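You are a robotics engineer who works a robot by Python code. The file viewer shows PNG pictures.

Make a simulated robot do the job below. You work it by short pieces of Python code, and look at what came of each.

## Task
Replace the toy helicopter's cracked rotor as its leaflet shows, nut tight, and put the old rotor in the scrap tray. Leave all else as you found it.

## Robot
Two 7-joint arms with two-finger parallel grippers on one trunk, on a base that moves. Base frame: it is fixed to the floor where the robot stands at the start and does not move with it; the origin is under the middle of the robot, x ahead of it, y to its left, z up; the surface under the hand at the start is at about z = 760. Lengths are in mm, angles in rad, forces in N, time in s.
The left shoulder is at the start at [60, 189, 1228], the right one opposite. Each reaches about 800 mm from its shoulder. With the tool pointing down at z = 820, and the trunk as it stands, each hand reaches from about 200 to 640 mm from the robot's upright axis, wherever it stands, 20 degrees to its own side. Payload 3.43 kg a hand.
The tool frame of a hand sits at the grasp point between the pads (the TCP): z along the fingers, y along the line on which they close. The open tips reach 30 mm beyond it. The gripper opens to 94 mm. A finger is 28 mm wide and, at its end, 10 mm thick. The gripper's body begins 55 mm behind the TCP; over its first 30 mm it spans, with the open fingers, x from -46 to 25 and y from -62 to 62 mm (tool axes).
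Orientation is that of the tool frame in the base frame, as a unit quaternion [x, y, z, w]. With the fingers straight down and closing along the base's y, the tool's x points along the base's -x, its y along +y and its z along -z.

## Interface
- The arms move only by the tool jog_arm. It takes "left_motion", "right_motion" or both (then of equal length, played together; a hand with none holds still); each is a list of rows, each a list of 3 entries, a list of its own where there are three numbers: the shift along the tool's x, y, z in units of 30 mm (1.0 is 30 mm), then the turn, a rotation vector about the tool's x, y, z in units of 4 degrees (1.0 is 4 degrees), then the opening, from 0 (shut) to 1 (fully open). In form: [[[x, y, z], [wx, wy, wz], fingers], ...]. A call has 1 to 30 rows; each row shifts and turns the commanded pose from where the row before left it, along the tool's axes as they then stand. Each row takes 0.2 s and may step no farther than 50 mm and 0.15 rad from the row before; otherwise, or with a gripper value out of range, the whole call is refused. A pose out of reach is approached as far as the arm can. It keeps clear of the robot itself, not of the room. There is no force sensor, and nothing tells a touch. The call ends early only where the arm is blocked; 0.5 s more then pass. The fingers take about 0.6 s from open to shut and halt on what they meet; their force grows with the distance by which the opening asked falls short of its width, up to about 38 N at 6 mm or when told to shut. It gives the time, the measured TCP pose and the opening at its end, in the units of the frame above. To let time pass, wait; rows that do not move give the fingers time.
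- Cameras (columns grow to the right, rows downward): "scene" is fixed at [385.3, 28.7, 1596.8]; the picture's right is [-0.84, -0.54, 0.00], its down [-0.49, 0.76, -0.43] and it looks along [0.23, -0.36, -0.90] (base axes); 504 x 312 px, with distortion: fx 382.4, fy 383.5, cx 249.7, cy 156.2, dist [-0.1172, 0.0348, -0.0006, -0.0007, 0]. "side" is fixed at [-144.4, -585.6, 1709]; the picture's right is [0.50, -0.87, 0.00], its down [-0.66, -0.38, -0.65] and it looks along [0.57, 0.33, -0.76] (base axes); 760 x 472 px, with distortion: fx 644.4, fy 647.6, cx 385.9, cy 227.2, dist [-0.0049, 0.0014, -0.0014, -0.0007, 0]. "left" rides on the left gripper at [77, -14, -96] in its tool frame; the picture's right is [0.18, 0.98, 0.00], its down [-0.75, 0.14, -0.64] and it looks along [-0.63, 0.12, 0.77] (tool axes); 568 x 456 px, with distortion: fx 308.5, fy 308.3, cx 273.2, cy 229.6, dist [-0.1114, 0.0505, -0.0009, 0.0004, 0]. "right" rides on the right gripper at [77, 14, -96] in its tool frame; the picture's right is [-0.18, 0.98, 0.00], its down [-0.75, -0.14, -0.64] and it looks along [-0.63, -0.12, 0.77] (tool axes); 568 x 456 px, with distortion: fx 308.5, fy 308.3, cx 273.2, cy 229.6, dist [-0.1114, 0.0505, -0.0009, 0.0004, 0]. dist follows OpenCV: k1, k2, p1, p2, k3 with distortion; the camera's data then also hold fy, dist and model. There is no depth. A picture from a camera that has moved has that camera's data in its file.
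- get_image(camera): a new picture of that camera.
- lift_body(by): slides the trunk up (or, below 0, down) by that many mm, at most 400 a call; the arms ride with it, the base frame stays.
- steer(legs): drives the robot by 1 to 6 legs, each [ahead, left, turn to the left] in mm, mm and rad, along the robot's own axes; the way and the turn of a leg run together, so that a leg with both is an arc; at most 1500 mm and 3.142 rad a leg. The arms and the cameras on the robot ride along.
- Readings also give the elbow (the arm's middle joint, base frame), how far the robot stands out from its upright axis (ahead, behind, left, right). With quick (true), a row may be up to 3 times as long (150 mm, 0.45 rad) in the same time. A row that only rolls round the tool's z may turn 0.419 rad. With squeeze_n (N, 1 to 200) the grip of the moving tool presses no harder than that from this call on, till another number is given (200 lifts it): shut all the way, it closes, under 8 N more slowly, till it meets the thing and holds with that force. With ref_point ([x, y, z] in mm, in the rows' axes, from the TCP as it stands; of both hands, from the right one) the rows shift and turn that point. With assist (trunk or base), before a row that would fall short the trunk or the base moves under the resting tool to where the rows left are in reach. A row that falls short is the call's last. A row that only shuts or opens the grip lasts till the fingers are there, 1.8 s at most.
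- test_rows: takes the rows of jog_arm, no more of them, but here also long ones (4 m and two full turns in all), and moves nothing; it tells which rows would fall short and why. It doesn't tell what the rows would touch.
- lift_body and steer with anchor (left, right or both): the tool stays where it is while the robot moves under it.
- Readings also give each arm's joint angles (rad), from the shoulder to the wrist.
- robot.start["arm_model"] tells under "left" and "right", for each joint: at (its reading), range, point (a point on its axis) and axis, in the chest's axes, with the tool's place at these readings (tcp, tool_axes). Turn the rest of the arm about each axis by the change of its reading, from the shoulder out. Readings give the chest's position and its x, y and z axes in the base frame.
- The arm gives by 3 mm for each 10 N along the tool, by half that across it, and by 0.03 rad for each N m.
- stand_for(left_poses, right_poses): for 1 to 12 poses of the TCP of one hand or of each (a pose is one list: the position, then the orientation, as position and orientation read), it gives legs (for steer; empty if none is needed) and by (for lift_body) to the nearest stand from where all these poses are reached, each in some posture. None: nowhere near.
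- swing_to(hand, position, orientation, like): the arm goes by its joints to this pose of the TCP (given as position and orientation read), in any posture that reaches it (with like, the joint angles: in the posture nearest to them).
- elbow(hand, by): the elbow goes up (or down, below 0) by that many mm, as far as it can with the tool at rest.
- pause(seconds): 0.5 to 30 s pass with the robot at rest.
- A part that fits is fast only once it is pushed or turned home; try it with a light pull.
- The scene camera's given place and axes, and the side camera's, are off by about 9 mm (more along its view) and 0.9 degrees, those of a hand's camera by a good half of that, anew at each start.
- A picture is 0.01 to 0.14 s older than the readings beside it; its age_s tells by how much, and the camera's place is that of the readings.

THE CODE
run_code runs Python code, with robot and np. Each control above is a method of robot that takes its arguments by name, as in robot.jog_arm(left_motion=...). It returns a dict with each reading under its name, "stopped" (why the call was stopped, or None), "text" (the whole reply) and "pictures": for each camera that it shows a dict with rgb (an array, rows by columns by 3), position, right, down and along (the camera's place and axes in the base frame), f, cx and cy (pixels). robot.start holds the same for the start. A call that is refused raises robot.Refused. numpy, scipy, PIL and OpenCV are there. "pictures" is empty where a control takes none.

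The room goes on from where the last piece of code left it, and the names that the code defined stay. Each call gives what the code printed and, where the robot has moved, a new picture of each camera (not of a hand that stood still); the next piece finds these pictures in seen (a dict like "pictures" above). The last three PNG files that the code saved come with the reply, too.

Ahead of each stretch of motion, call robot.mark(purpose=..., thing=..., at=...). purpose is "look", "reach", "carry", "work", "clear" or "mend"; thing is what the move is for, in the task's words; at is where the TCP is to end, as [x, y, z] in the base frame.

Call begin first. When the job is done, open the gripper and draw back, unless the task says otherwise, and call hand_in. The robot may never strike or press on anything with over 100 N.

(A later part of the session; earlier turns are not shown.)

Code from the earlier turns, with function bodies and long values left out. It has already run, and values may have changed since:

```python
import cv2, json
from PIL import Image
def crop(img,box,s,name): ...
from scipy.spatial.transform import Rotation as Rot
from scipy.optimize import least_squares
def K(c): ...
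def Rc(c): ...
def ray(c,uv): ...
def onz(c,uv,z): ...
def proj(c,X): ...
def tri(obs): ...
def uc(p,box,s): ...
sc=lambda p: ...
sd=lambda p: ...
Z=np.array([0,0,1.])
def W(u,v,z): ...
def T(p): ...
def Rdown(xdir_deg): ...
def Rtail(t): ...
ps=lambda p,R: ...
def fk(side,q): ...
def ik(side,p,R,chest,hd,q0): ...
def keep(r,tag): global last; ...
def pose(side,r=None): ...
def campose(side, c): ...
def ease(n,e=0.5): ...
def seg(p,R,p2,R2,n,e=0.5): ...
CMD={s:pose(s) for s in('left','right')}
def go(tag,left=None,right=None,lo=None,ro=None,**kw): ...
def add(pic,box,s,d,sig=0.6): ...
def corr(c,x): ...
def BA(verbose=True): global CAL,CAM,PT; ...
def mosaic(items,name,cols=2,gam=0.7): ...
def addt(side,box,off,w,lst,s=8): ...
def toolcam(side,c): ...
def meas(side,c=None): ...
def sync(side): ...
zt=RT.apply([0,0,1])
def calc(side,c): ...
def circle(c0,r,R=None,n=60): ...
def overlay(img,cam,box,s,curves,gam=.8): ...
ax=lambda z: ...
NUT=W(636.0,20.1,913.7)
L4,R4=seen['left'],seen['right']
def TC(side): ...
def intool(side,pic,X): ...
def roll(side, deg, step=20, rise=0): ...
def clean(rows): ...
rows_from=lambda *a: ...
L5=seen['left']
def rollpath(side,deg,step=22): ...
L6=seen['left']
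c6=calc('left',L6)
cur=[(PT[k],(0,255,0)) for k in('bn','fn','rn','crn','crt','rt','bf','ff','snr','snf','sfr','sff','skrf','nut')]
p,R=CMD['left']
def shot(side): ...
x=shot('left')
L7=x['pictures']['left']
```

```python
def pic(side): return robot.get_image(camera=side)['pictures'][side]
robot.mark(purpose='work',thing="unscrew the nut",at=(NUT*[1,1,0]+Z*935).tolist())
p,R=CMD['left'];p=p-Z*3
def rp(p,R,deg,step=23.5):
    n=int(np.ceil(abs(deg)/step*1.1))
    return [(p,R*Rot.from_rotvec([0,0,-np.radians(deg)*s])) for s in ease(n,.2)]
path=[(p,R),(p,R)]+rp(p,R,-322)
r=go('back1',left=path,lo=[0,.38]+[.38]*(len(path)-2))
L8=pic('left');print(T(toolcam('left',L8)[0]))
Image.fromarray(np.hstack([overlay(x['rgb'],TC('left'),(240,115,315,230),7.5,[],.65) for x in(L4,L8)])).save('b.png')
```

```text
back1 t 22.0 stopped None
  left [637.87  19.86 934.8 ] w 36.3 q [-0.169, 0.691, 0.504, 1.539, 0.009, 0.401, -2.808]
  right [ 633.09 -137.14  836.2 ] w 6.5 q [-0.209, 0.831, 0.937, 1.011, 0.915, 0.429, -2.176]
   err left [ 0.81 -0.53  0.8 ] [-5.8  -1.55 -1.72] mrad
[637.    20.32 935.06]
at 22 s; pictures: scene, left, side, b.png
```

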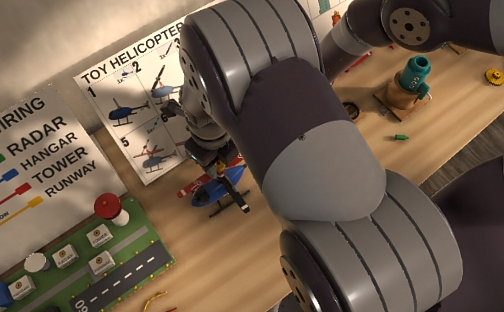

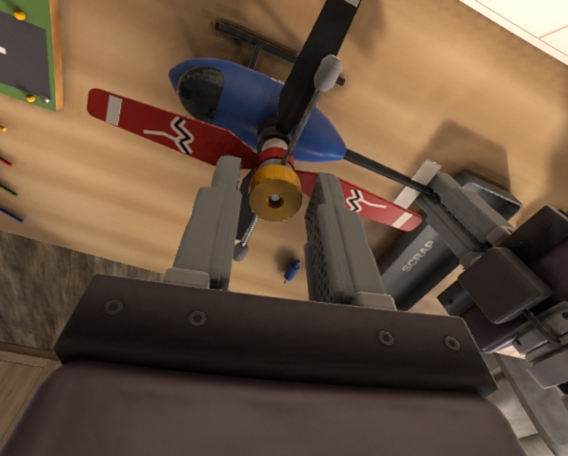

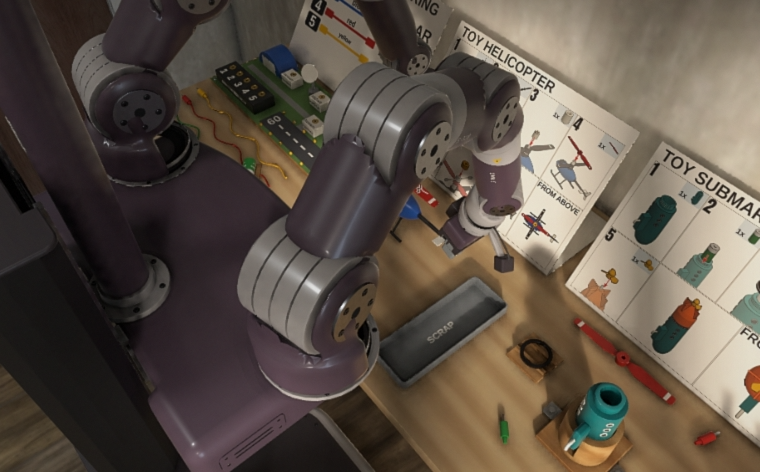

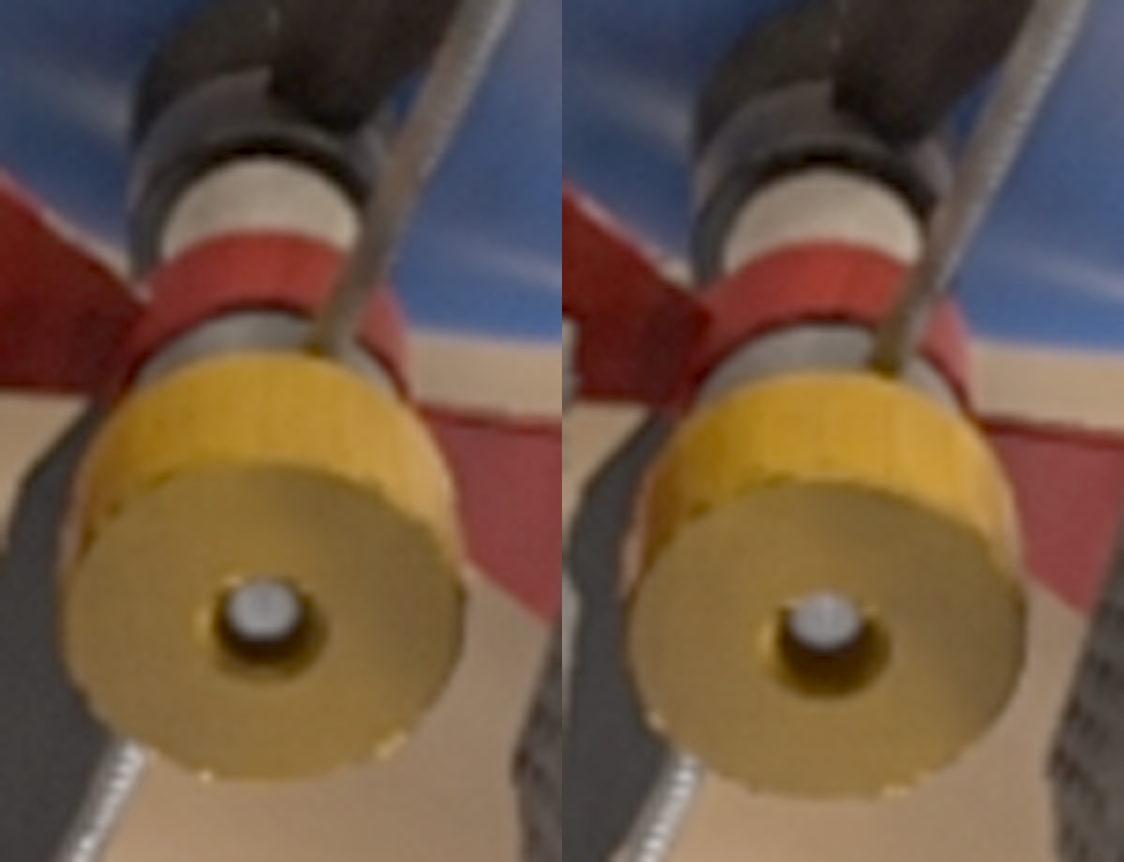

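```python
p,R=CMD['left']
p1=p+Z*1.5
path=[(p,R),(p1,R)]+rp(p1,R,322)
pe,Re=path[-1];path+=[(pe+Z*1.5,Re),(pe+Z*3,Re)]
r=go('loosen3',left=path,lo=0)
L9=pic('left');print(T(toolcam('left',L9)[0]))
Image.fromarray(np.hstack([overlay(x['rgb'],TC('left'),(240,115,315,230),7.5,[],.65) for x in(L6,L9)])).save('b.png')
```

```text
loosen3 t 26.5 stopped None
  left [636.52  19.8  937.1 ] w 24.1 q [-0.176, 0.668, 0.536, 1.52, -0.012, 0.415, 2.838]
  right [ 633.27 -137.07  837.  ] w 6.5 q [-0.208, 0.827, 0.939, 1.009, 0.918, 0.433, -2.182]
   err left [-0.55 -0.59 -1.4 ] [ 3.99 -0.28  3.54] mrad
[637.05  18.87 937.84]
at 26 s; pictures: scene, left, side, b.png
```

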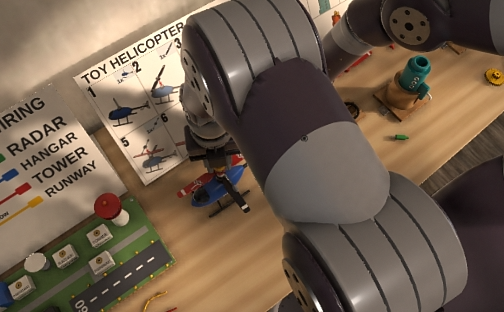

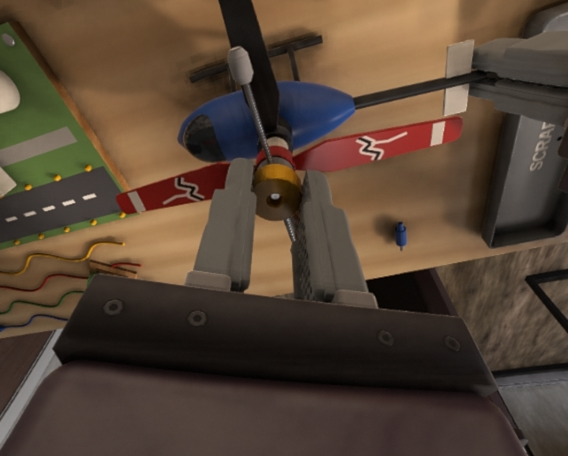

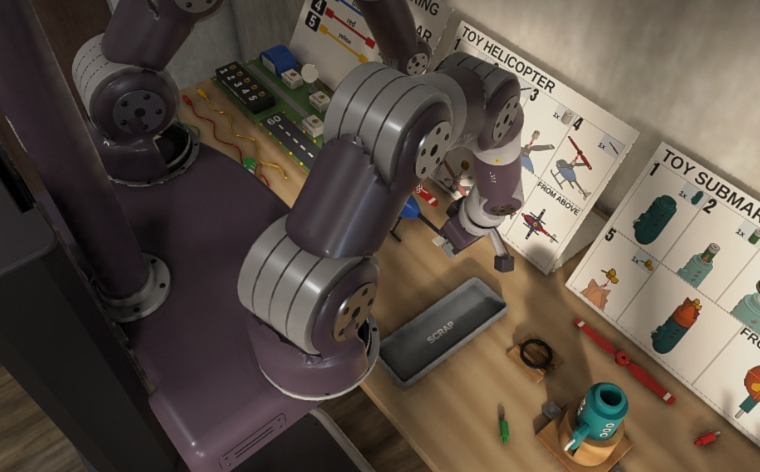

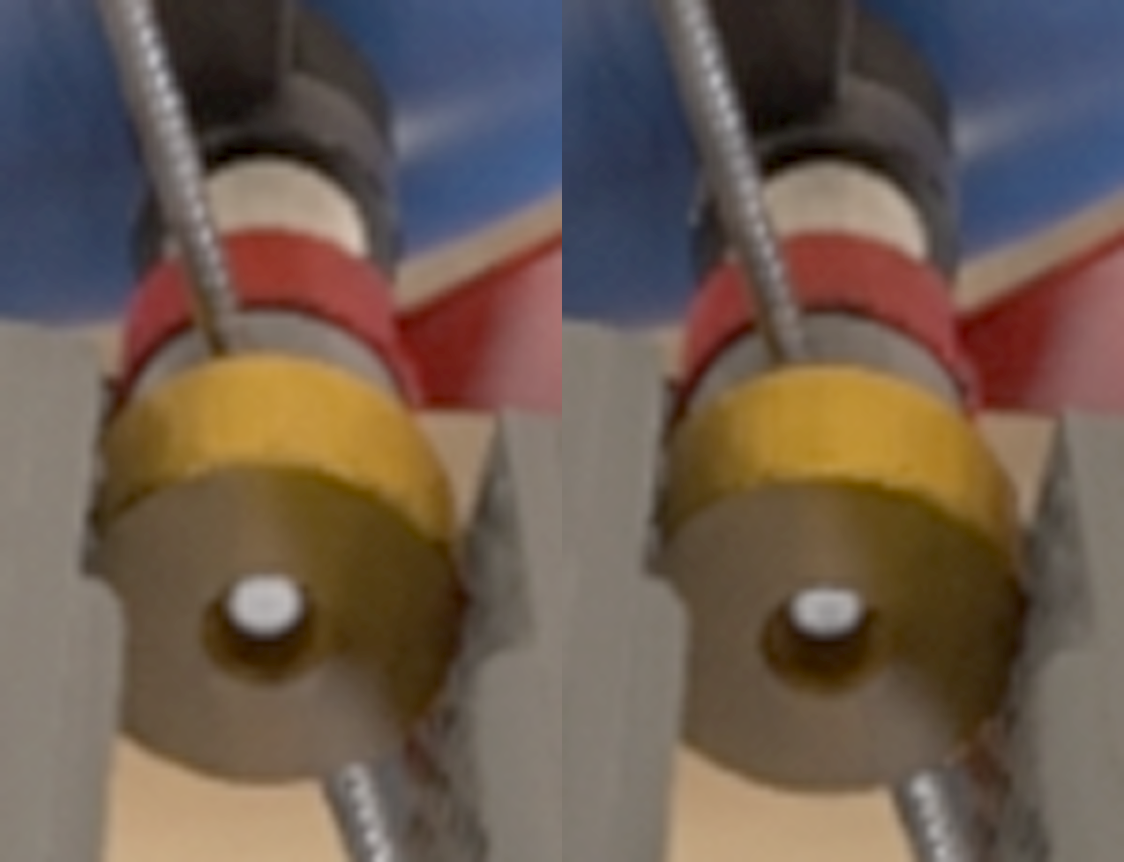

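```python
def stroke_out(z0,tag):
    p,R=CMD['left'];p=np.r_[p[:2],z0]
    path=[(p,R),(p,R)]+rp(p,R,-322)
    go('back'+tag,left=path,lo=[0,.38]+[.38]*(len(path)-2))
    a=pic('left')
    p,R=CMD['left'];p1=p+Z*1.5
    path=[(p,R),(p1,R)]+rp(p1,R,322)
    pe,Re=path[-1];path+=[(pe+Z*1.7,Re),(pe+Z*3.5,Re)]
    go('loosen'+tag,left=path,lo=0)
    b=pic('left');print(T(toolcam('left',b)[0]))
    return a,b
L10,L11=stroke_out(935.2,'4')
Image.fromarray(np.hstack([overlay(x['rgb'],TC('left'),(240,115,315,230),5,[],.65) for x in(L10,L9,L11)])).save('b.png')
```

```text
back4 t 30.7 stopped None
  left [636.99  19.65 936.3 ] w 36.4 q [-0.173, 0.661, 0.559, 1.506, 0.0, 0.412, -2.798]
  right [ 633.09 -137.14  836.2 ] w 6.5 q [-0.209, 0.831, 0.937, 1.011, 0.915, 0.428, -2.175]
   err left [-0.07 -0.74  1.1 ] [-0.9  -4.38  0.28] mrad
loosen4 t 35.1 stopped None
  left [636.73  18.92 938.3 ] w 23.7 q [-0.18, 0.642, 0.576, 1.499, -0.017, 0.421, 2.847]
  right [ 632.97 -137.72  836.9 ] w 6.5 q [-0.206, 0.826, 0.942, 1.009, 0.92, 0.431, -2.185]
   err left [-0.34 -1.47 -1.9 ] [ 5.71 -4.41  3.54] mrad
[636.9   19.65 939.51]
at 35 s; pictures: scene, side, b.png
```

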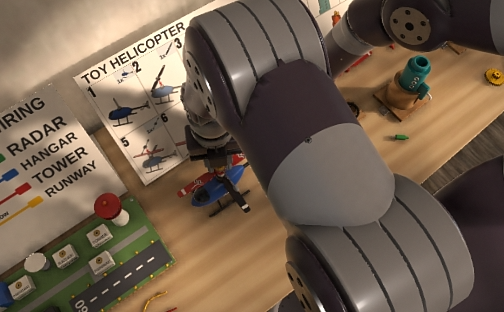

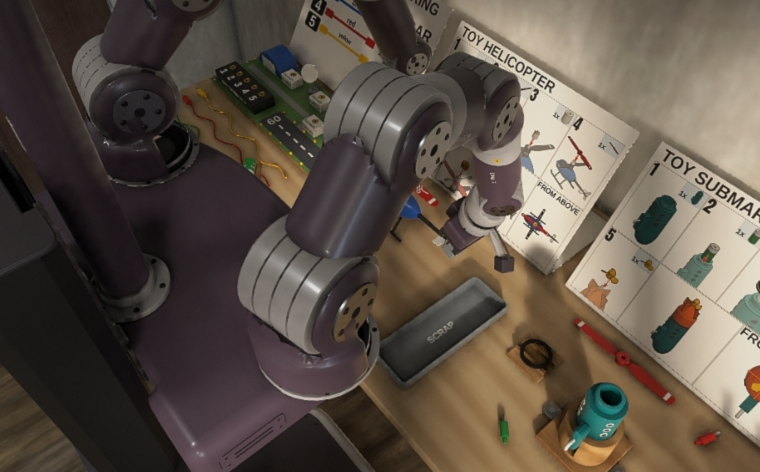

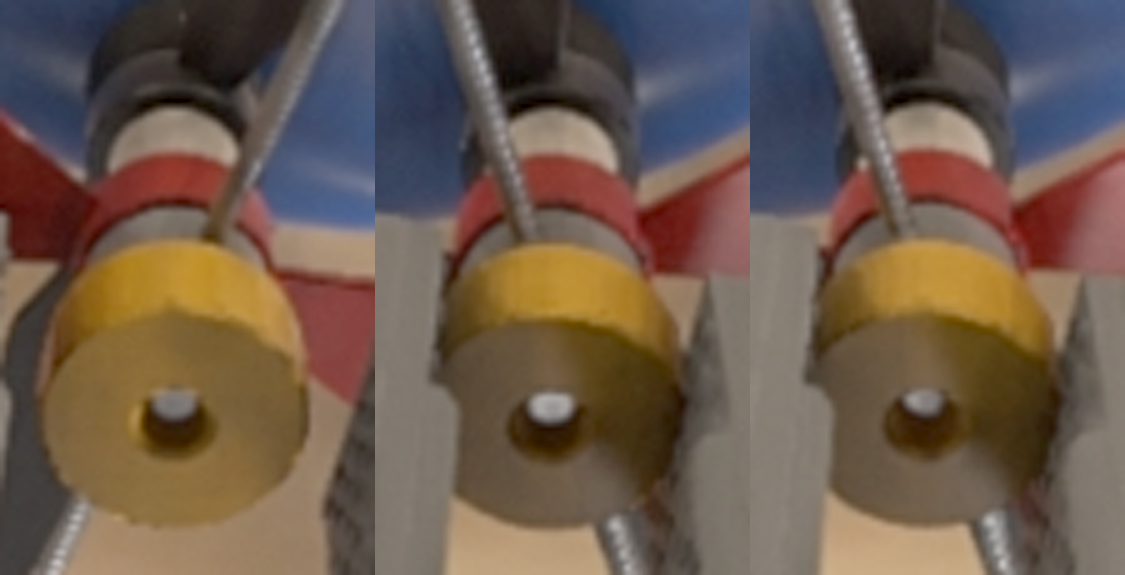

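```python
def edges(img,c0=273,c1=278):
    a=img[130:230,c0:c1].astype(float).mean(1)
    up=cv2.resize(a[:,None,:],(1,1000),interpolation=cv2.INTER_CUBIC)[:,0]
    y=130+(np.arange(1000)+.5)/10-.5
    return y,up
import matplotlib
matplotlib.use('Agg')
import matplotlib.pyplot as plt
fig,axs=plt.subplots(3,1,figsize=(11,10))
for nm,x in dict(L4=L4,L6=L6,L8=L8,L9=L9,L10=L10,L11=L11).items():
    y,up=edges(x['rgb'],274,277)
    axs[0].plot(y,up[:,1],label=nm);axs[1].plot(y,up[:,1]-up[:,2]);axs[2].plot(y,up[:,2])
axs[0].legend();axs[0].set_xlim(138,168);axs[1].set_xlim(155,225);axs[2].set_xlim(185,210)
plt.savefig('a.png')
```

```text
Traceback (most recent call last):
  File "code32", line 7, in <module>
    import matplotlib
ModuleNotFoundError: No module named 'matplotlib'
at 35 s; pictures: none, as the robot has not moved
```

```python
def edg(img):
    y,up=edges(img,274,277)
    def pk(sig,a,b):
        g=np.gradient(sig);m=(y>a)&(y<b);g2=np.where(m,g,0);i=g2.argmax();w=np.clip(g2[i-15:i+16],0,None)**2
        return (y[i-15:i+16]*w).sum()/w.sum()
    return np.array([pk(up[:,0]-up[:,1]*1.3,140,150),pk(-(up[:,0]-up[:,1]),150,158),pk(up[:,1]-up[:,2],157,172),pk(-up[:,2],196,205)])
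for nm,x in dict(L4=L4,L5=L5,L6=L6,L7=L7,L8=L8,L9=L9,L10=L10,L11=L11).items():
    e=edg(x['rgb']);print(nm,e,e[2]-e[0],e[3]-e[2])
t=TC('left');print([proj(t,[r_,0,z])[0,1]-proj(t,[r_,0,z+1])[0,1] for r_,z in((11,55),(12.5,34),(0,22))])
```

```text
L4 [145.11 154.79 161.87 199.01] 16.76409659115646 37.13132940700922
L5 [145.29 155.76 162.13 198.94] 16.8434541570397 36.8039476949217
L6 [144.91 154.89 162.08 198.59] 17.167010573193664 36.50798391426281
L7 [144.88 154.9  162.06 198.6 ] 17.179234897708938 36.53521359359746
L8 [146.35 156.07 164.24 200.3 ] 17.890957192965203 36.05881597354667
L9 [145.22 154.93 163.69 198.7 ] 18.472825721260477 35.01210922335605
L10 [145.03 154.18 162.89 198.04] 17.859130680103306 35.142830025051296
L11 [144.22 153.79 162.79 197.22] 18.57267708820396 34.43479649994484
[np.float64(0.8027639898689074), np.float64(0.9848328027781577), np.float64(1.187806732436968)]
at 35 s; pictures: none, as the robot has not moved
```

```python
L12,L13=stroke_out(935.5,'5')
for nm,x in dict(L12=L12,L13=L13).items():
    e=edg(x['rgb']);print(nm,e,e[2]-e[0],e[3]-e[2])
Image.fromarray(np.hstack([overlay(x['rgb'],TC('left'),(240,115,315,230),5,[],.65) for x in(L12,L11,L13)])).save('b.png')
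```

```text
back5 t 39.5 stopped None
  left [637.    18.48 935.9 ] w 35.8 q [-0.176, 0.646, 0.585, 1.487, -0.005, 0.419, -2.791]
  right [ 632.81 -137.56  836.2 ] w 6.5 q [-0.209, 0.829, 0.937, 1.012, 0.913, 0.426, -2.173]
   err left [-0.07 -1.91  0.4 ] [ 4.38 -0.9   0.28] mrad
loosen5 t 44.2 stopped None
  left [639.12  20.53 939.5 ] w 23.9 q [-0.178, 0.634, 0.593, 1.48, -0.019, 0.431, 2.85]
  right [ 633.67 -136.4   837.4 ] w 6.5 q [-0.206, 0.824, 0.944, 1.009, 0.925, 0.433, -2.187]
   err left [ 2.06  0.14 -1.  ] [ 5.85 -2.41  8.01] mrad
[637.94  19.89 939.54]
L12 [143.93 153.17 162.8  197.23] 18.875114205669433 34.424267330774455
L13 [143.97 153.14 163.65 197.61] 19.686763537317773 33.952325027527564
at 44 s; pictures: scene, side, b.png
```

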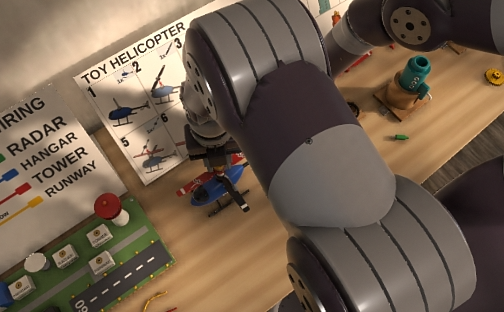

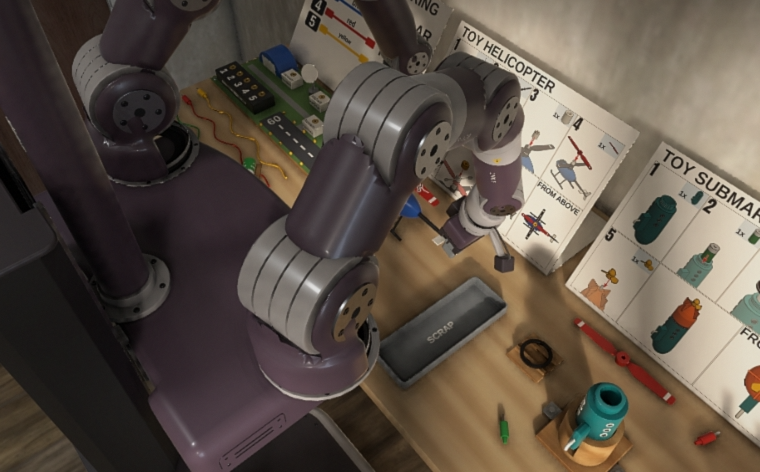

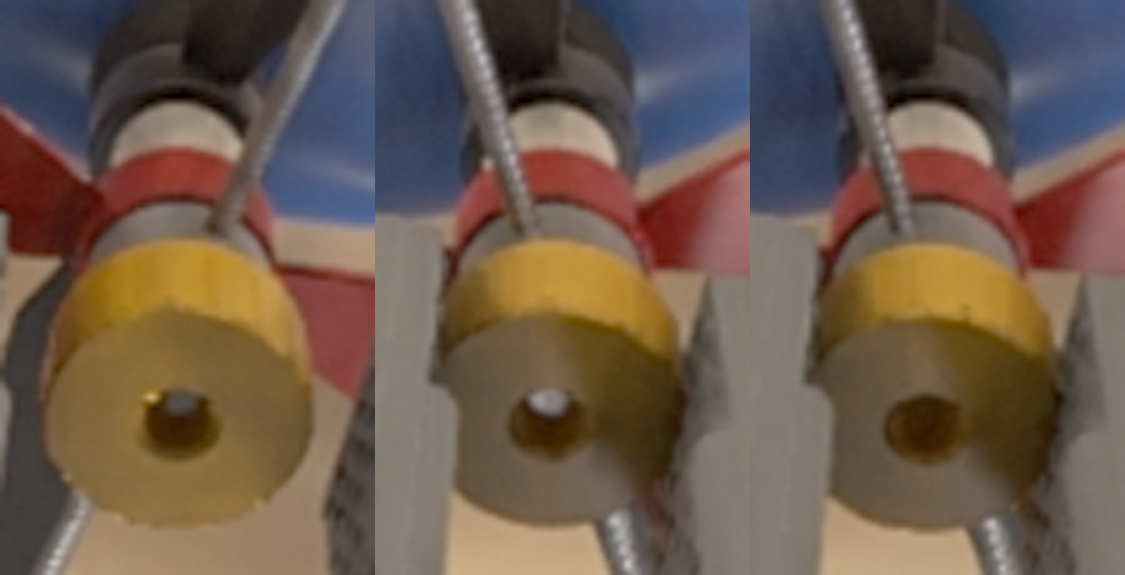

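```python
L14,L15=stroke_out(936.3,'6')
for nm,x in dict(L14=L14,L15=L15).items():
    e=edg(x['rgb']);print(nm,e,e[2]-e[0],e[3]-e[2])
Image.fromarray(np.hstack([overlay(x['rgb'],TC('left'),(240,115,315,230),5,[],.65) for x in(L14,L13,L15)])).save('b.png')
Image.fromarray(np.hstack([L14['rgb'],L15['rgb']])).save('a.png')
```

```text
back6 t 48.5 stopped None
  left [636.58  18.75 936.8 ] w 36.2 q [-0.176, 0.639, 0.597, 1.48, -0.005, 0.424, -2.793]
  right [ 632.67 -136.02  836.  ] w 6.5 q [-0.208, 0.829, 0.939, 1.011, 0.916, 0.428, -2.178]
   err left [-0.49 -1.64  0.5 ] [ 2.45 -1.41  0.28] mrad
loosen6 t 53.0 stopped None
  left [636.21  19.47 941.5 ] w 24.3 q [-0.173, 0.623, 0.599, 1.478, 0.003, 0.436, 2.82]
  right [ 632.67 -136.02  836.  ] w 6.5 q [-0.209, 0.829, 0.939, 1.011, 0.918, 0.426, -2.178]
   err left [-0.86 -0.92  0.2 ] [-1.99  0.14 -0.11] mrad
[636.68  20.63 941.38]
L14 [143.16 152.75 162.78 203.32] 19.624234567079043 40.535121508938005
L15 [140.56 150.53 162.05 202.33] 21.492160978685376 40.28204395104228
at 53 s; pictures: scene, side, b.png, a.png
```

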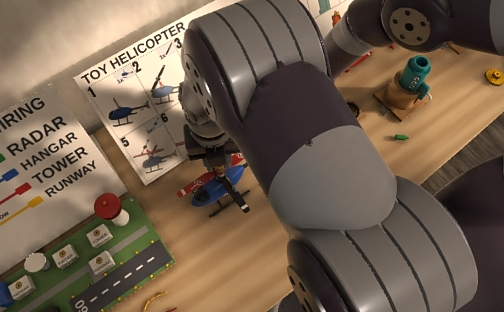

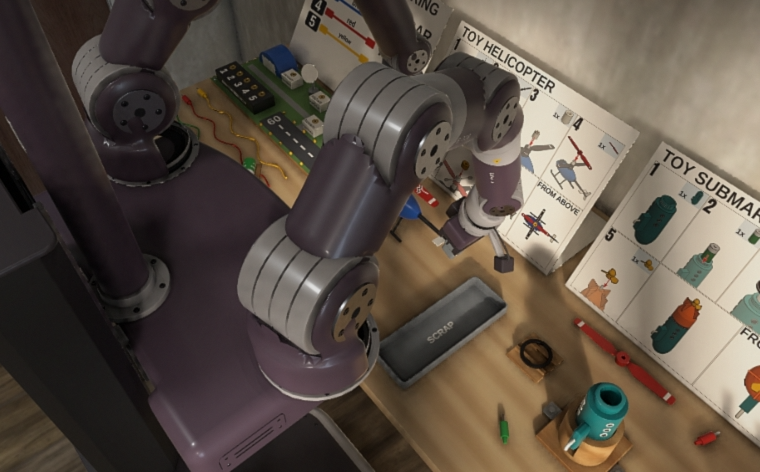

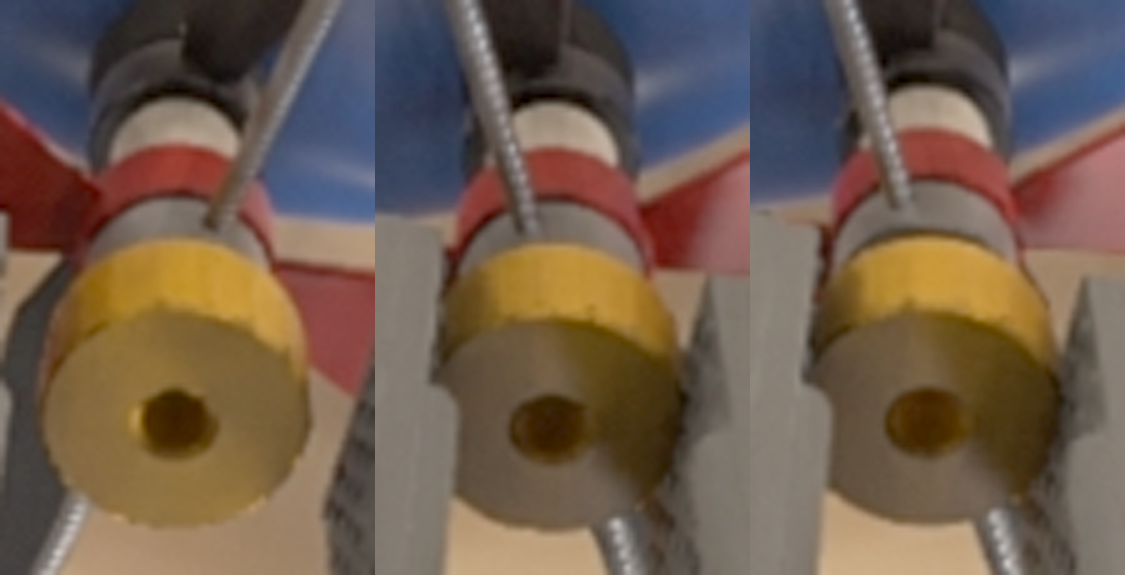

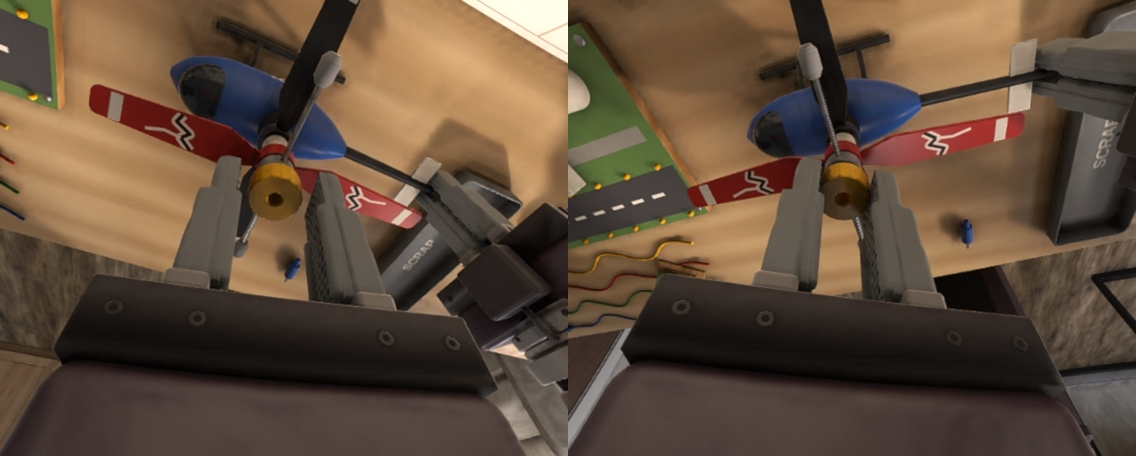

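```python
NUT_OFF=CMD['left']
p,R=CMD['left']
robot.mark(purpose='carry',thing="nut, off the mast",at=(p+Z*45).tolist())
r=go('nutoff',left=[(p+Z*d,R) for d in(3,8,15,25,37,45)])
L16=pic('left');print(T(toolcam('left',L16)[0]))
Image.fromarray(overlay(L16['rgb'],TC('left'),(225,85,325,225),8,[],.7)).save('a.png')
```

```text
nutoff t 54.6 stopped None
  left [637.27  22.41 987.1 ] w 24.3 q [-0.171, 0.511, 0.567, 1.539, 0.003, 0.522, 2.817]
  right [ 632.67 -136.02  836.  ] w 6.5 q [-0.209, 0.829, 0.939, 1.011, 0.918, 0.426, -2.178]
   err left [0.2  2.02 0.8 ] [-1.99  0.14 -0.11] mrad
[637.44  21.87 985.93]
at 55 s; pictures: scene, left, side, a.png
```

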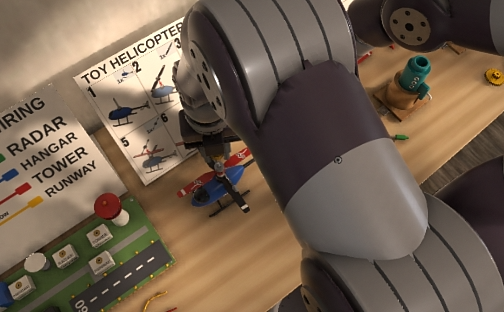

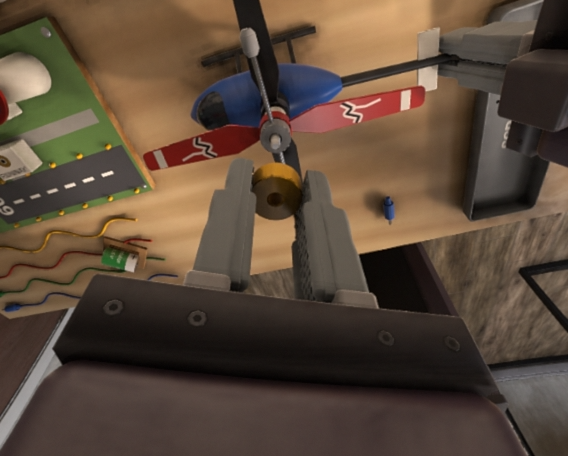

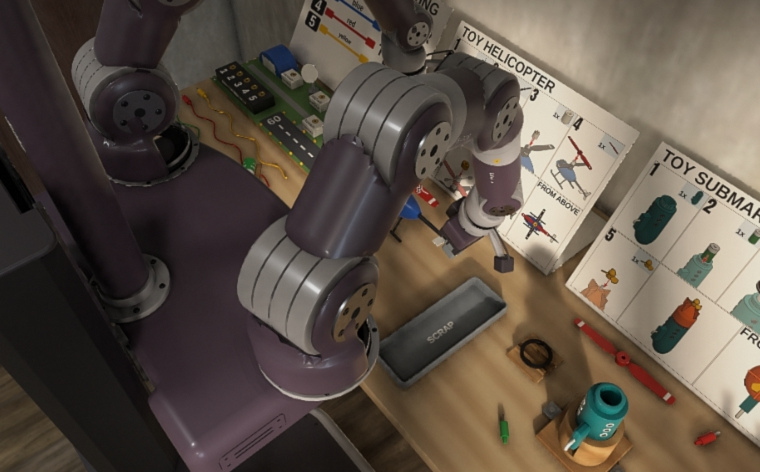

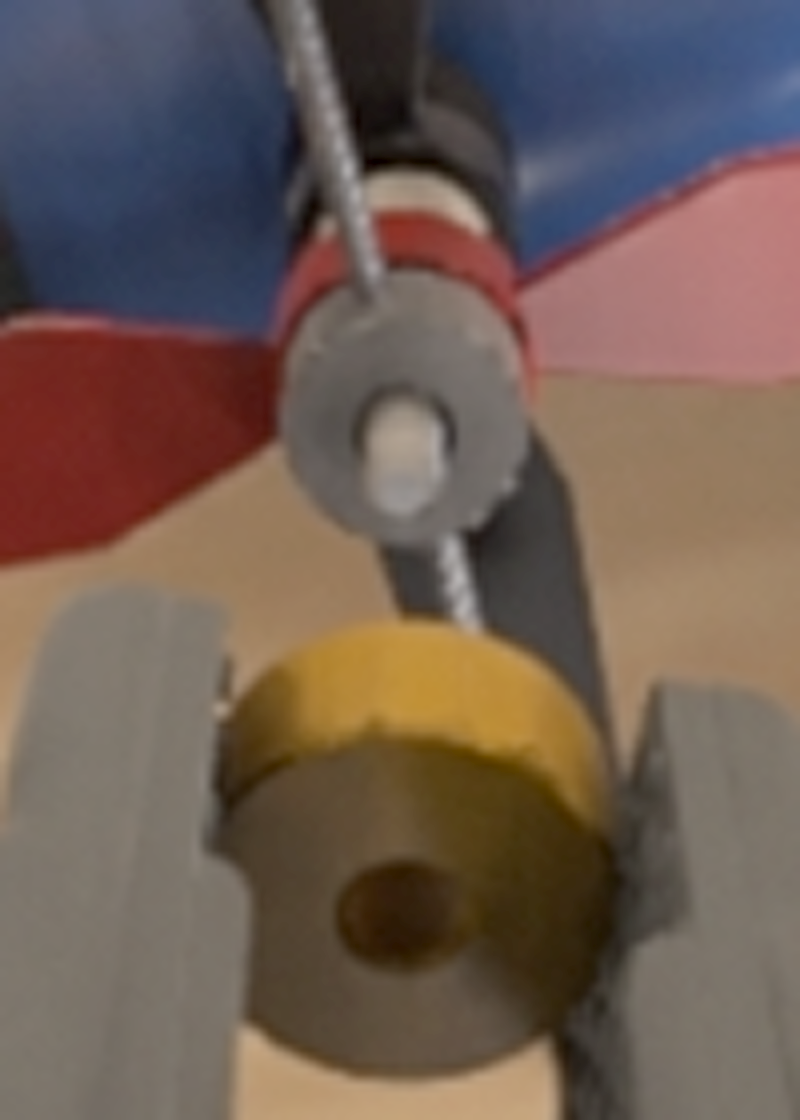

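```python
from scipy.interpolate import CubicSpline, PchipInterpolator
def spline(way,n,e=.5):
    # smooth path through waypoints, by chord length
    way=np.array(way,float);d=np.r_[0,np.cumsum(np.linalg.norm(np.diff(way,axis=0),axis=1))]
    f=PchipInterpolator(d,way);return [f(d[-1]*s) for s in ease(n,e)]
def slerp(R,R2,ss):
    rv=(R.inv()*R2).as_rotvec();return [R*Rot.from_rotvec(rv*s) for s in ss]
MAST=W(636.6,20.0,912)
LIFTED=CMD['left']
PARK=W(622,215,990)
pr,Rr=CMD['right'];RF=Rdown(178)
robot.mark(purpose='reach',thing="flybar",at=(MAST*[1,1,0]+Z*924).tolist())
first=[(pr,Rr),(pr-zt*12,Rr),(pr-zt*35,Rr)]
n=14
ps_=spline([pr-zt*35,pr-zt*70,W(633,-135,950),W(635,-55,975),MAST*[1,1,0]+Z*962],n,.25)
path=first+list(zip(ps_,slerp(Rr,RF,ease(n,.3))))
lp=seg(*CMD['left'],PARK,CMD['left'][1],9,.8)
r=go('tofly',left=lp,right=path,ro=[.24]*3+list(np.linspace(.25,.36,n)))
```

```text
tofly t 59.4 stopped None
  left [621.89 216.99 990.5 ] w 24.3 q [0.321, 0.529, 0.539, 1.555, 0.005, 0.517, 2.327]
  right [638.27  20.54 963.2 ] w 33.6 q [-0.663, 0.951, 0.284, 1.155, -0.009, 0.749, 0.707]
   err left [-0.11  1.99  0.5 ] [-1.99  0.14 -0.11] mrad
   err right [1.67 0.54 1.2 ] [-5.61 -2.91  1.73] mrad
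at 59 s; pictures: scene, right, left, side
```

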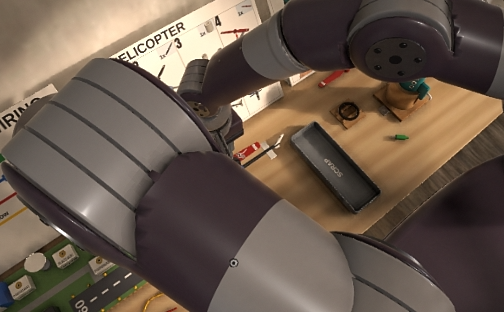

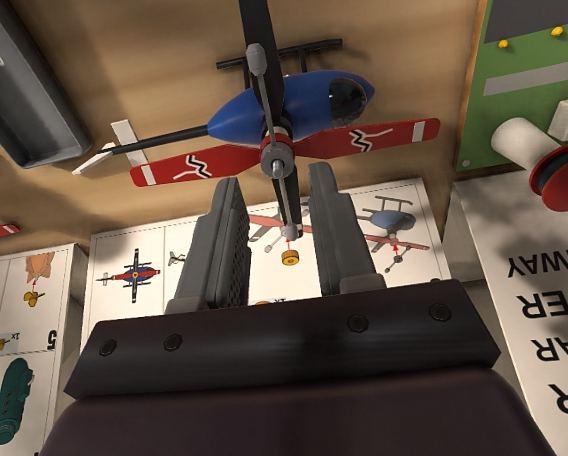

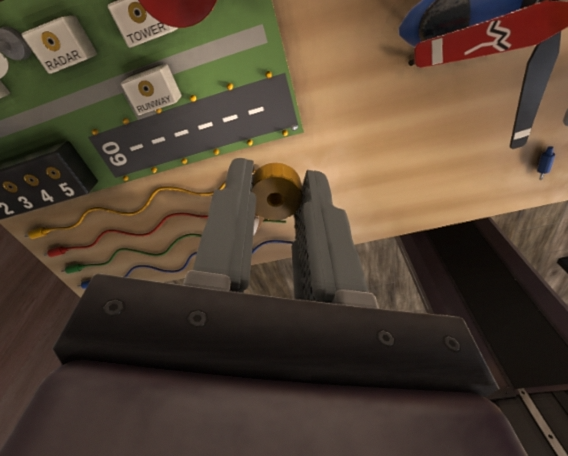

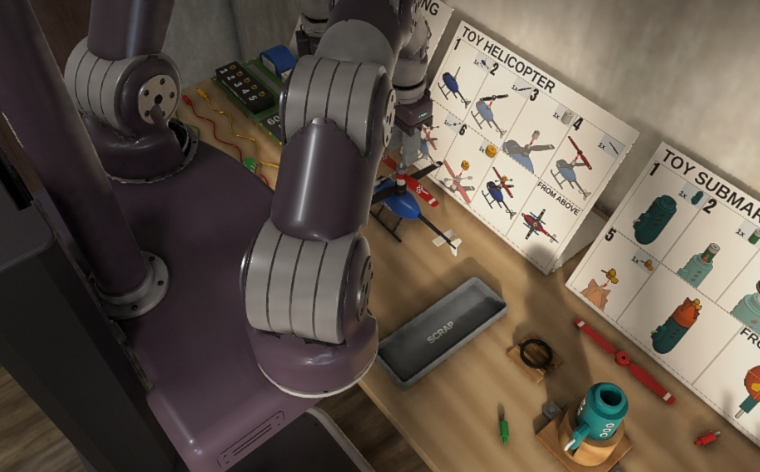

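```python
R5=seen['right'];print(T(toolcam('right',R5)[0]))
c=calc('right',R5)
cur=[(PT[k],(0,255,0)) for k in('fn','ff','rn','crn','crt','rt','snr','snf','sfr','skrn','skfn','nut','boom')]
Image.fromarray(overlay(R5['rgb'],c,(70,20,450,270),3.1,cur)).save('a.png')
Image.fromarray(overlay(R5['rgb'],c,(243,110,313,195),12,[])).save('b.png')
```

```text
[638.17  19.06 963.29]
at 59 s; pictures: a.png, b.png
```

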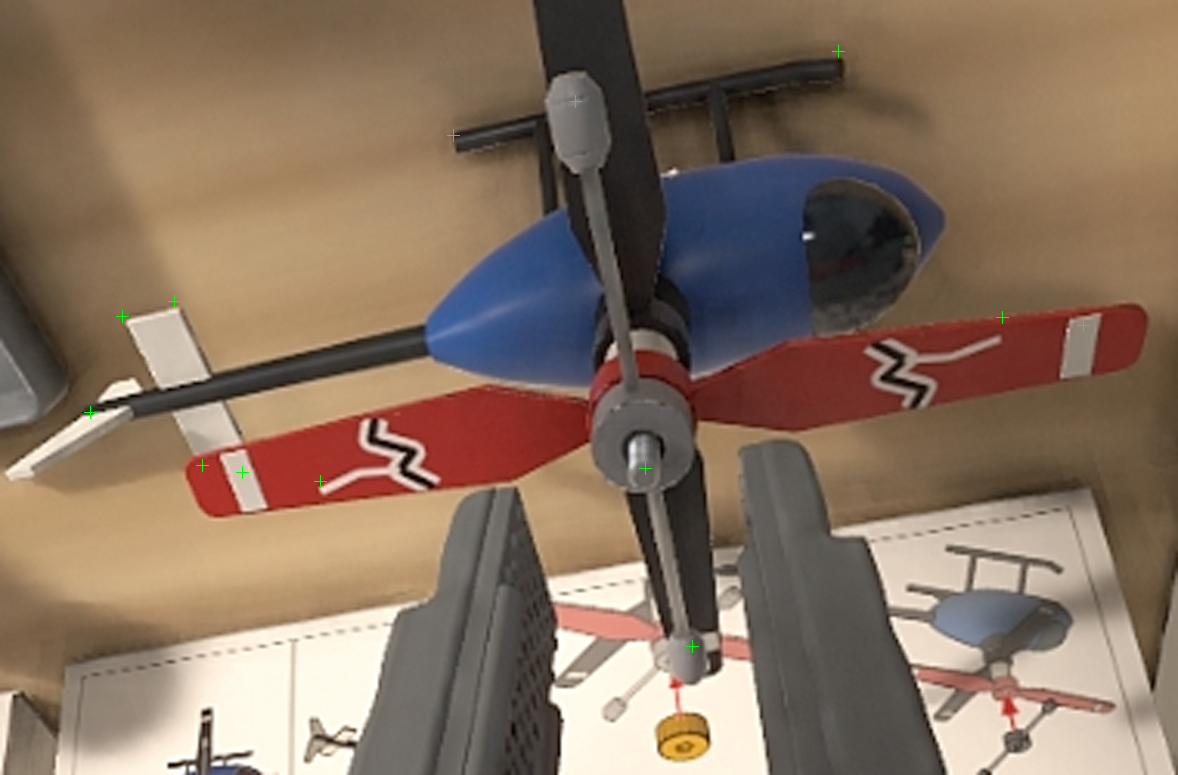

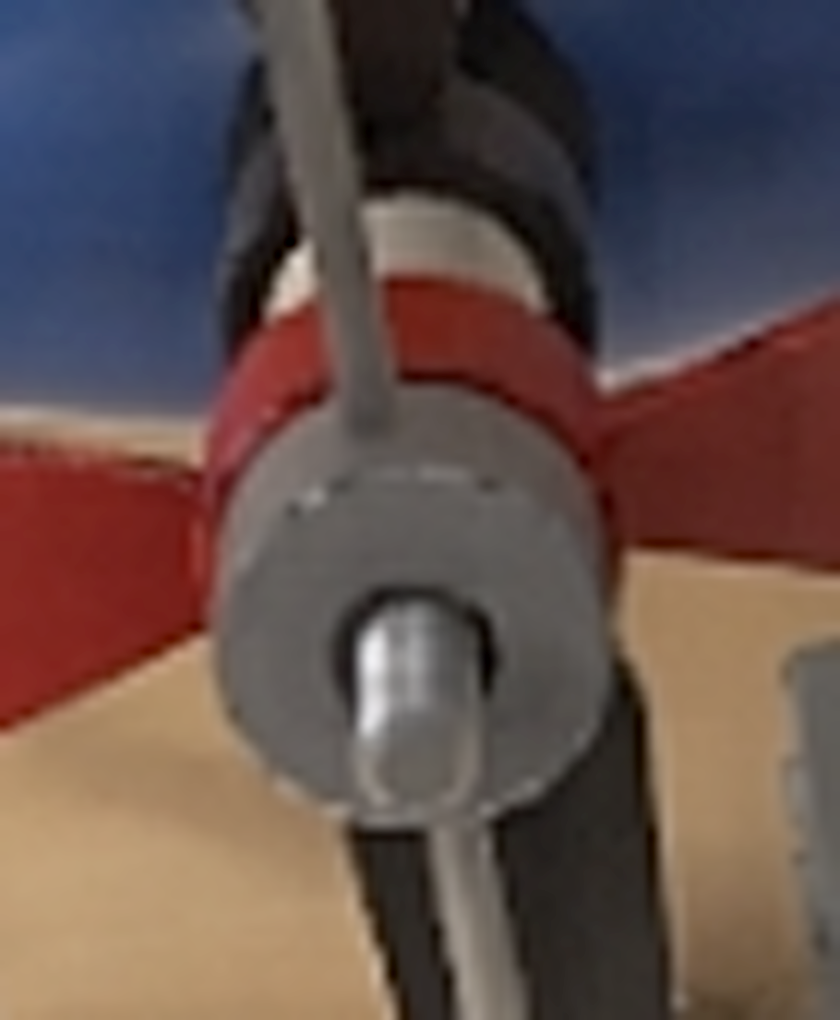

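```python
C0=np.r_[W(636.0,20.05,0)[:2],0]
def fitheli(cam,obs,zs=0.7):
    names=list(obs);X=np.array([PT[k] for k in names])-C0;uv=np.array([obs[k] for k in names])
    def f(x):
        Y=Rot.from_euler('z',x[3]).apply(X)+C0+x[:3]
        return np.r_[(proj(cam,Y)-uv).ravel()/.6,x[2]/zs]
    s=least_squares(f,np.zeros(4));print('fit shift',T(s.x[:3]),'yaw deg',np.degrees(s.x[3]).round(2),'rms',np.sqrt(np.mean(s.fun**2)).round(2))
    return s.x
ob={k:uc(p,(70,20),3.1) for k,p in dict(fn=(578,121),ff=(685,657),rn=(1080,346),crn=(1000,339),crt=(321,492),rt=(245,481),snr=(126,319),snf=(178,308),skrn=(455,143)).items()}
x=fitheli(c,ob,3)
M=C0+x[:3]
pT,RTo=toolcam('right',R5)
at=lambda z:M+Z*z
print('mast in tool',RTo.inv().apply(at(901)-pT))
cur=[(circle(at(901),10),(0,255,0)),(circle(at(891.5),10),(0,255,255)),(circle(at(879.5),11),(255,255,0)),(circle(at(912.5),2.3),(0,255,0)),(circle(at(901),4),(0,255,0))]
Image.fromarray(overlay(R5['rgb'],c,(243,110,313,195),12,cur)).save('b.png')
print(T(onz(c,uc((414,655),(243,110),12),901+x[2])),T(M))
```

```text
fit shift [ 3.11 -0.65  0.03] yaw deg -0.73 rms 0.83
mast in tool [-0.66  0.66 62.26]
[638.63  19.26 901.03] [639.11  19.4    0.03]
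at 59 s; pictures: b.png
```

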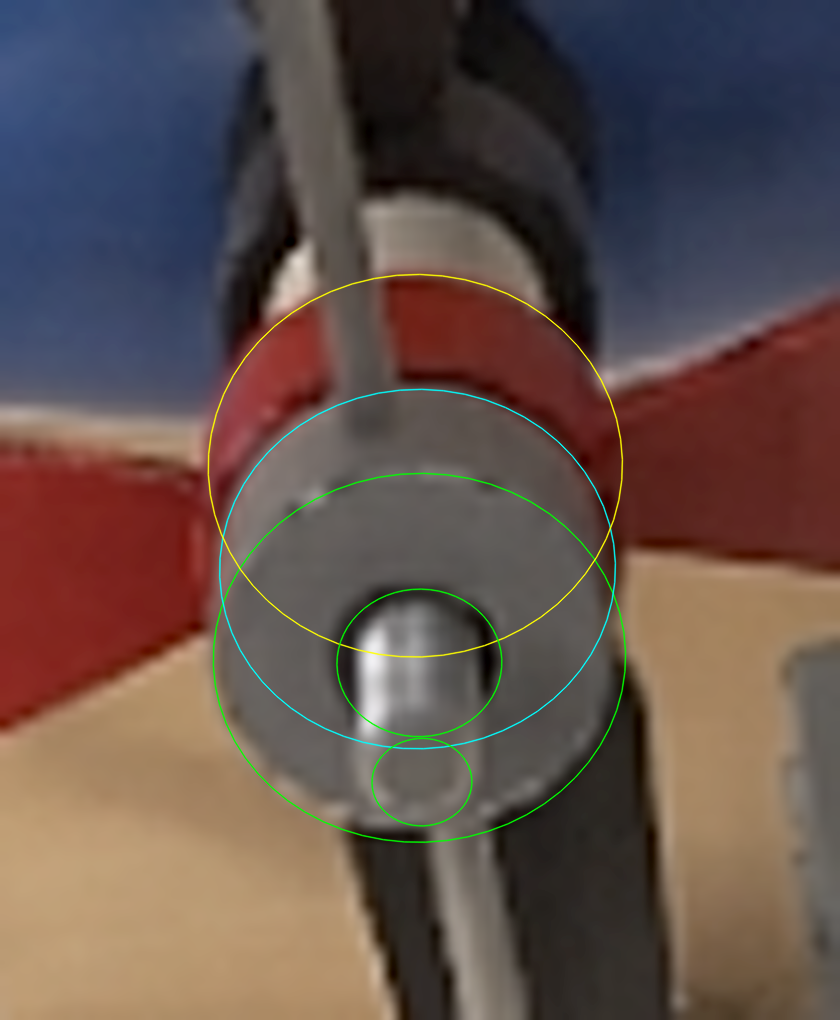

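```python
p,R=CMD['right']
RF=Rdown(177.3)
pg=p+R.apply([-0.5,0.5,0])-Z*39.5
robot.mark(purpose='reach',thing="flybar",at=pg.tolist())
r=go('flydown',right=seg(p,R,pg,RF,5,1),ro=np.linspace(.35,.31,5))
R6=pic('right');print(T(toolcam('right',R6)[0]))
cur=[(circle(np.array([0,0,23]),9.6),(0,255,0)),(circle(np.array([0,0,32.5]),9.6),(0,255,255)),(circle(np.array([0,0,12.2]),2.3),(0,255,0))]
Image.fromarray(overlay(R6['rgb'],TC('right'),(228,135,328,235),9,cur)).save('b.png')
```

```text
flydown t 61.0 stopped None
  left [622.1  217.28 990.3 ] w 24.3 q [0.323, 0.531, 0.539, 1.553, 0.005, 0.515, 2.323]
  right [636.21  19.47 923.6 ] w 29.4 q [-0.663, 1.045, 0.297, 1.101, -0.007, 0.7, 0.724]
   err right [-0.91 -1.01  1.1 ] [-3.95 -0.6  -4.48] mrad
[637.1   19.6  923.46]
at 61 s; pictures: scene, right, side, b.png
```

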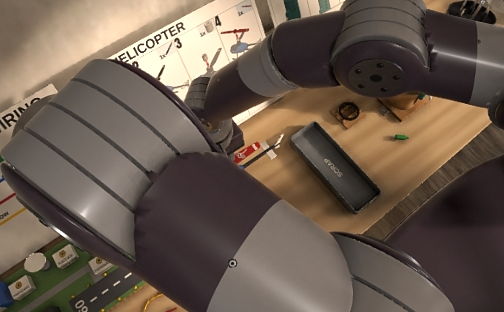

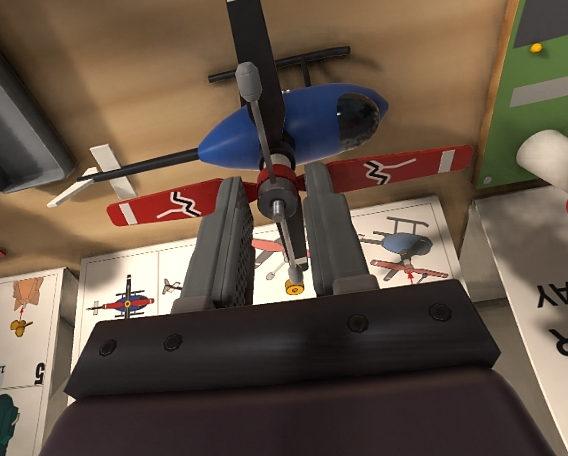

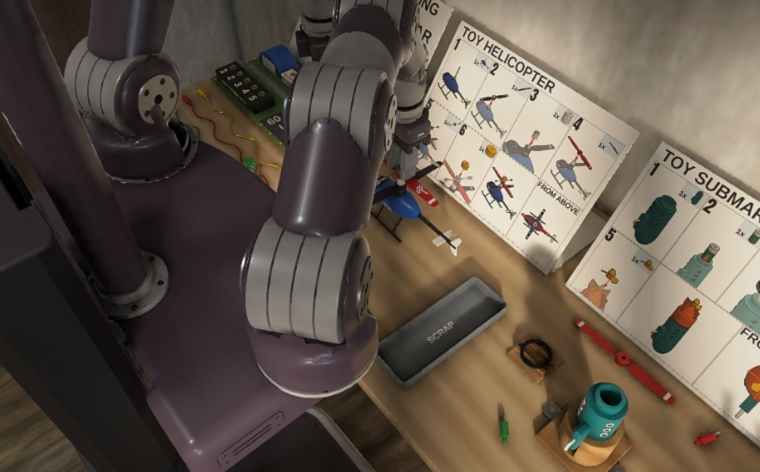

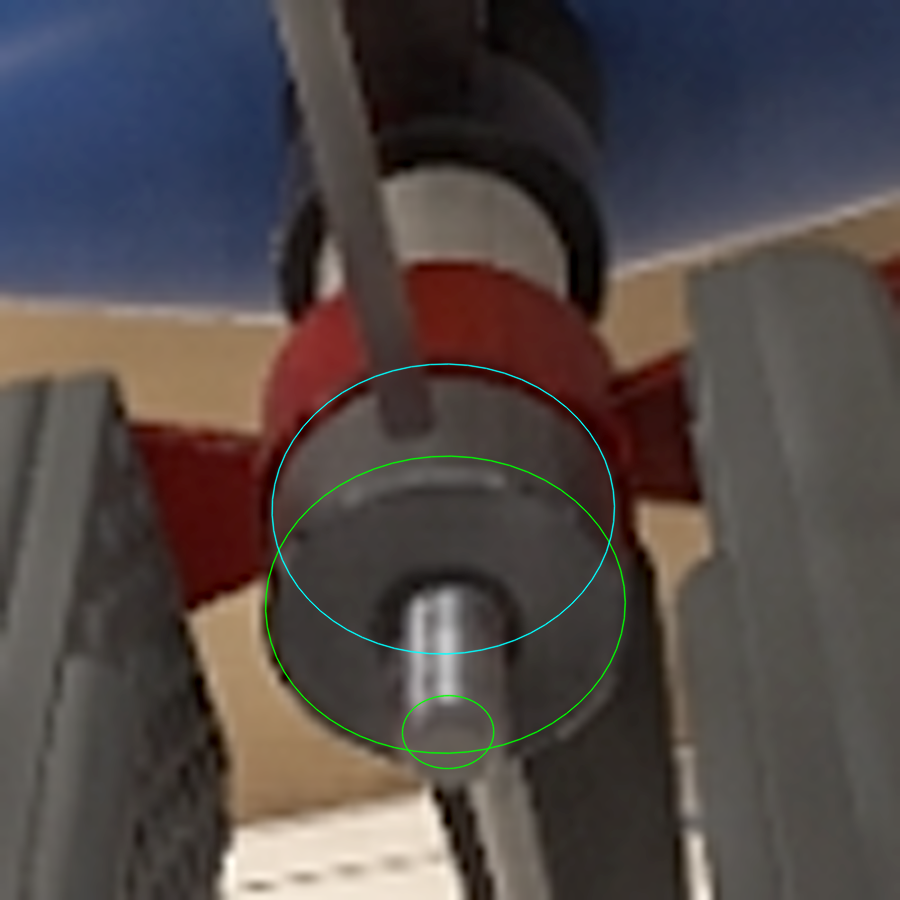

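```python
p,R=CMD['right'];p=p+R.apply([-1.0,0,0])
FLYGRIP=(p,R)
robot.mark(purpose='carry',thing="flybar, off the mast",at=(p+Z*35).tolist())
r=go('flygrip',right=[(p,R),(p,R),(p+Z*2.5,R),(p+Z*6,R)],ro=[.27,0,0,0])
R7=pic('right');print(T(toolcam('right',R7)[0]))
Image.fromarray(overlay(R7['rgb'],TC('right'),(228,135,328,235),9,cur)).save('b.png')
```

```text
flygrip t 62.6 stopped None
  left [622.07 217.37 990.2 ] w 24.3 q [0.323, 0.531, 0.539, 1.553, 0.005, 0.515, 2.323]
  right [638.22  20.09 929.3 ] w 18.6 q [-0.661, 1.03, 0.295, 1.108, -0.005, 0.707, 0.721]
   err right [ 0.1  -0.34  0.8 ] [-3.65 -2.58 -4.48] mrad
[639.38  19.09 931.71]
at 63 s; pictures: scene, right, side, b.png
```

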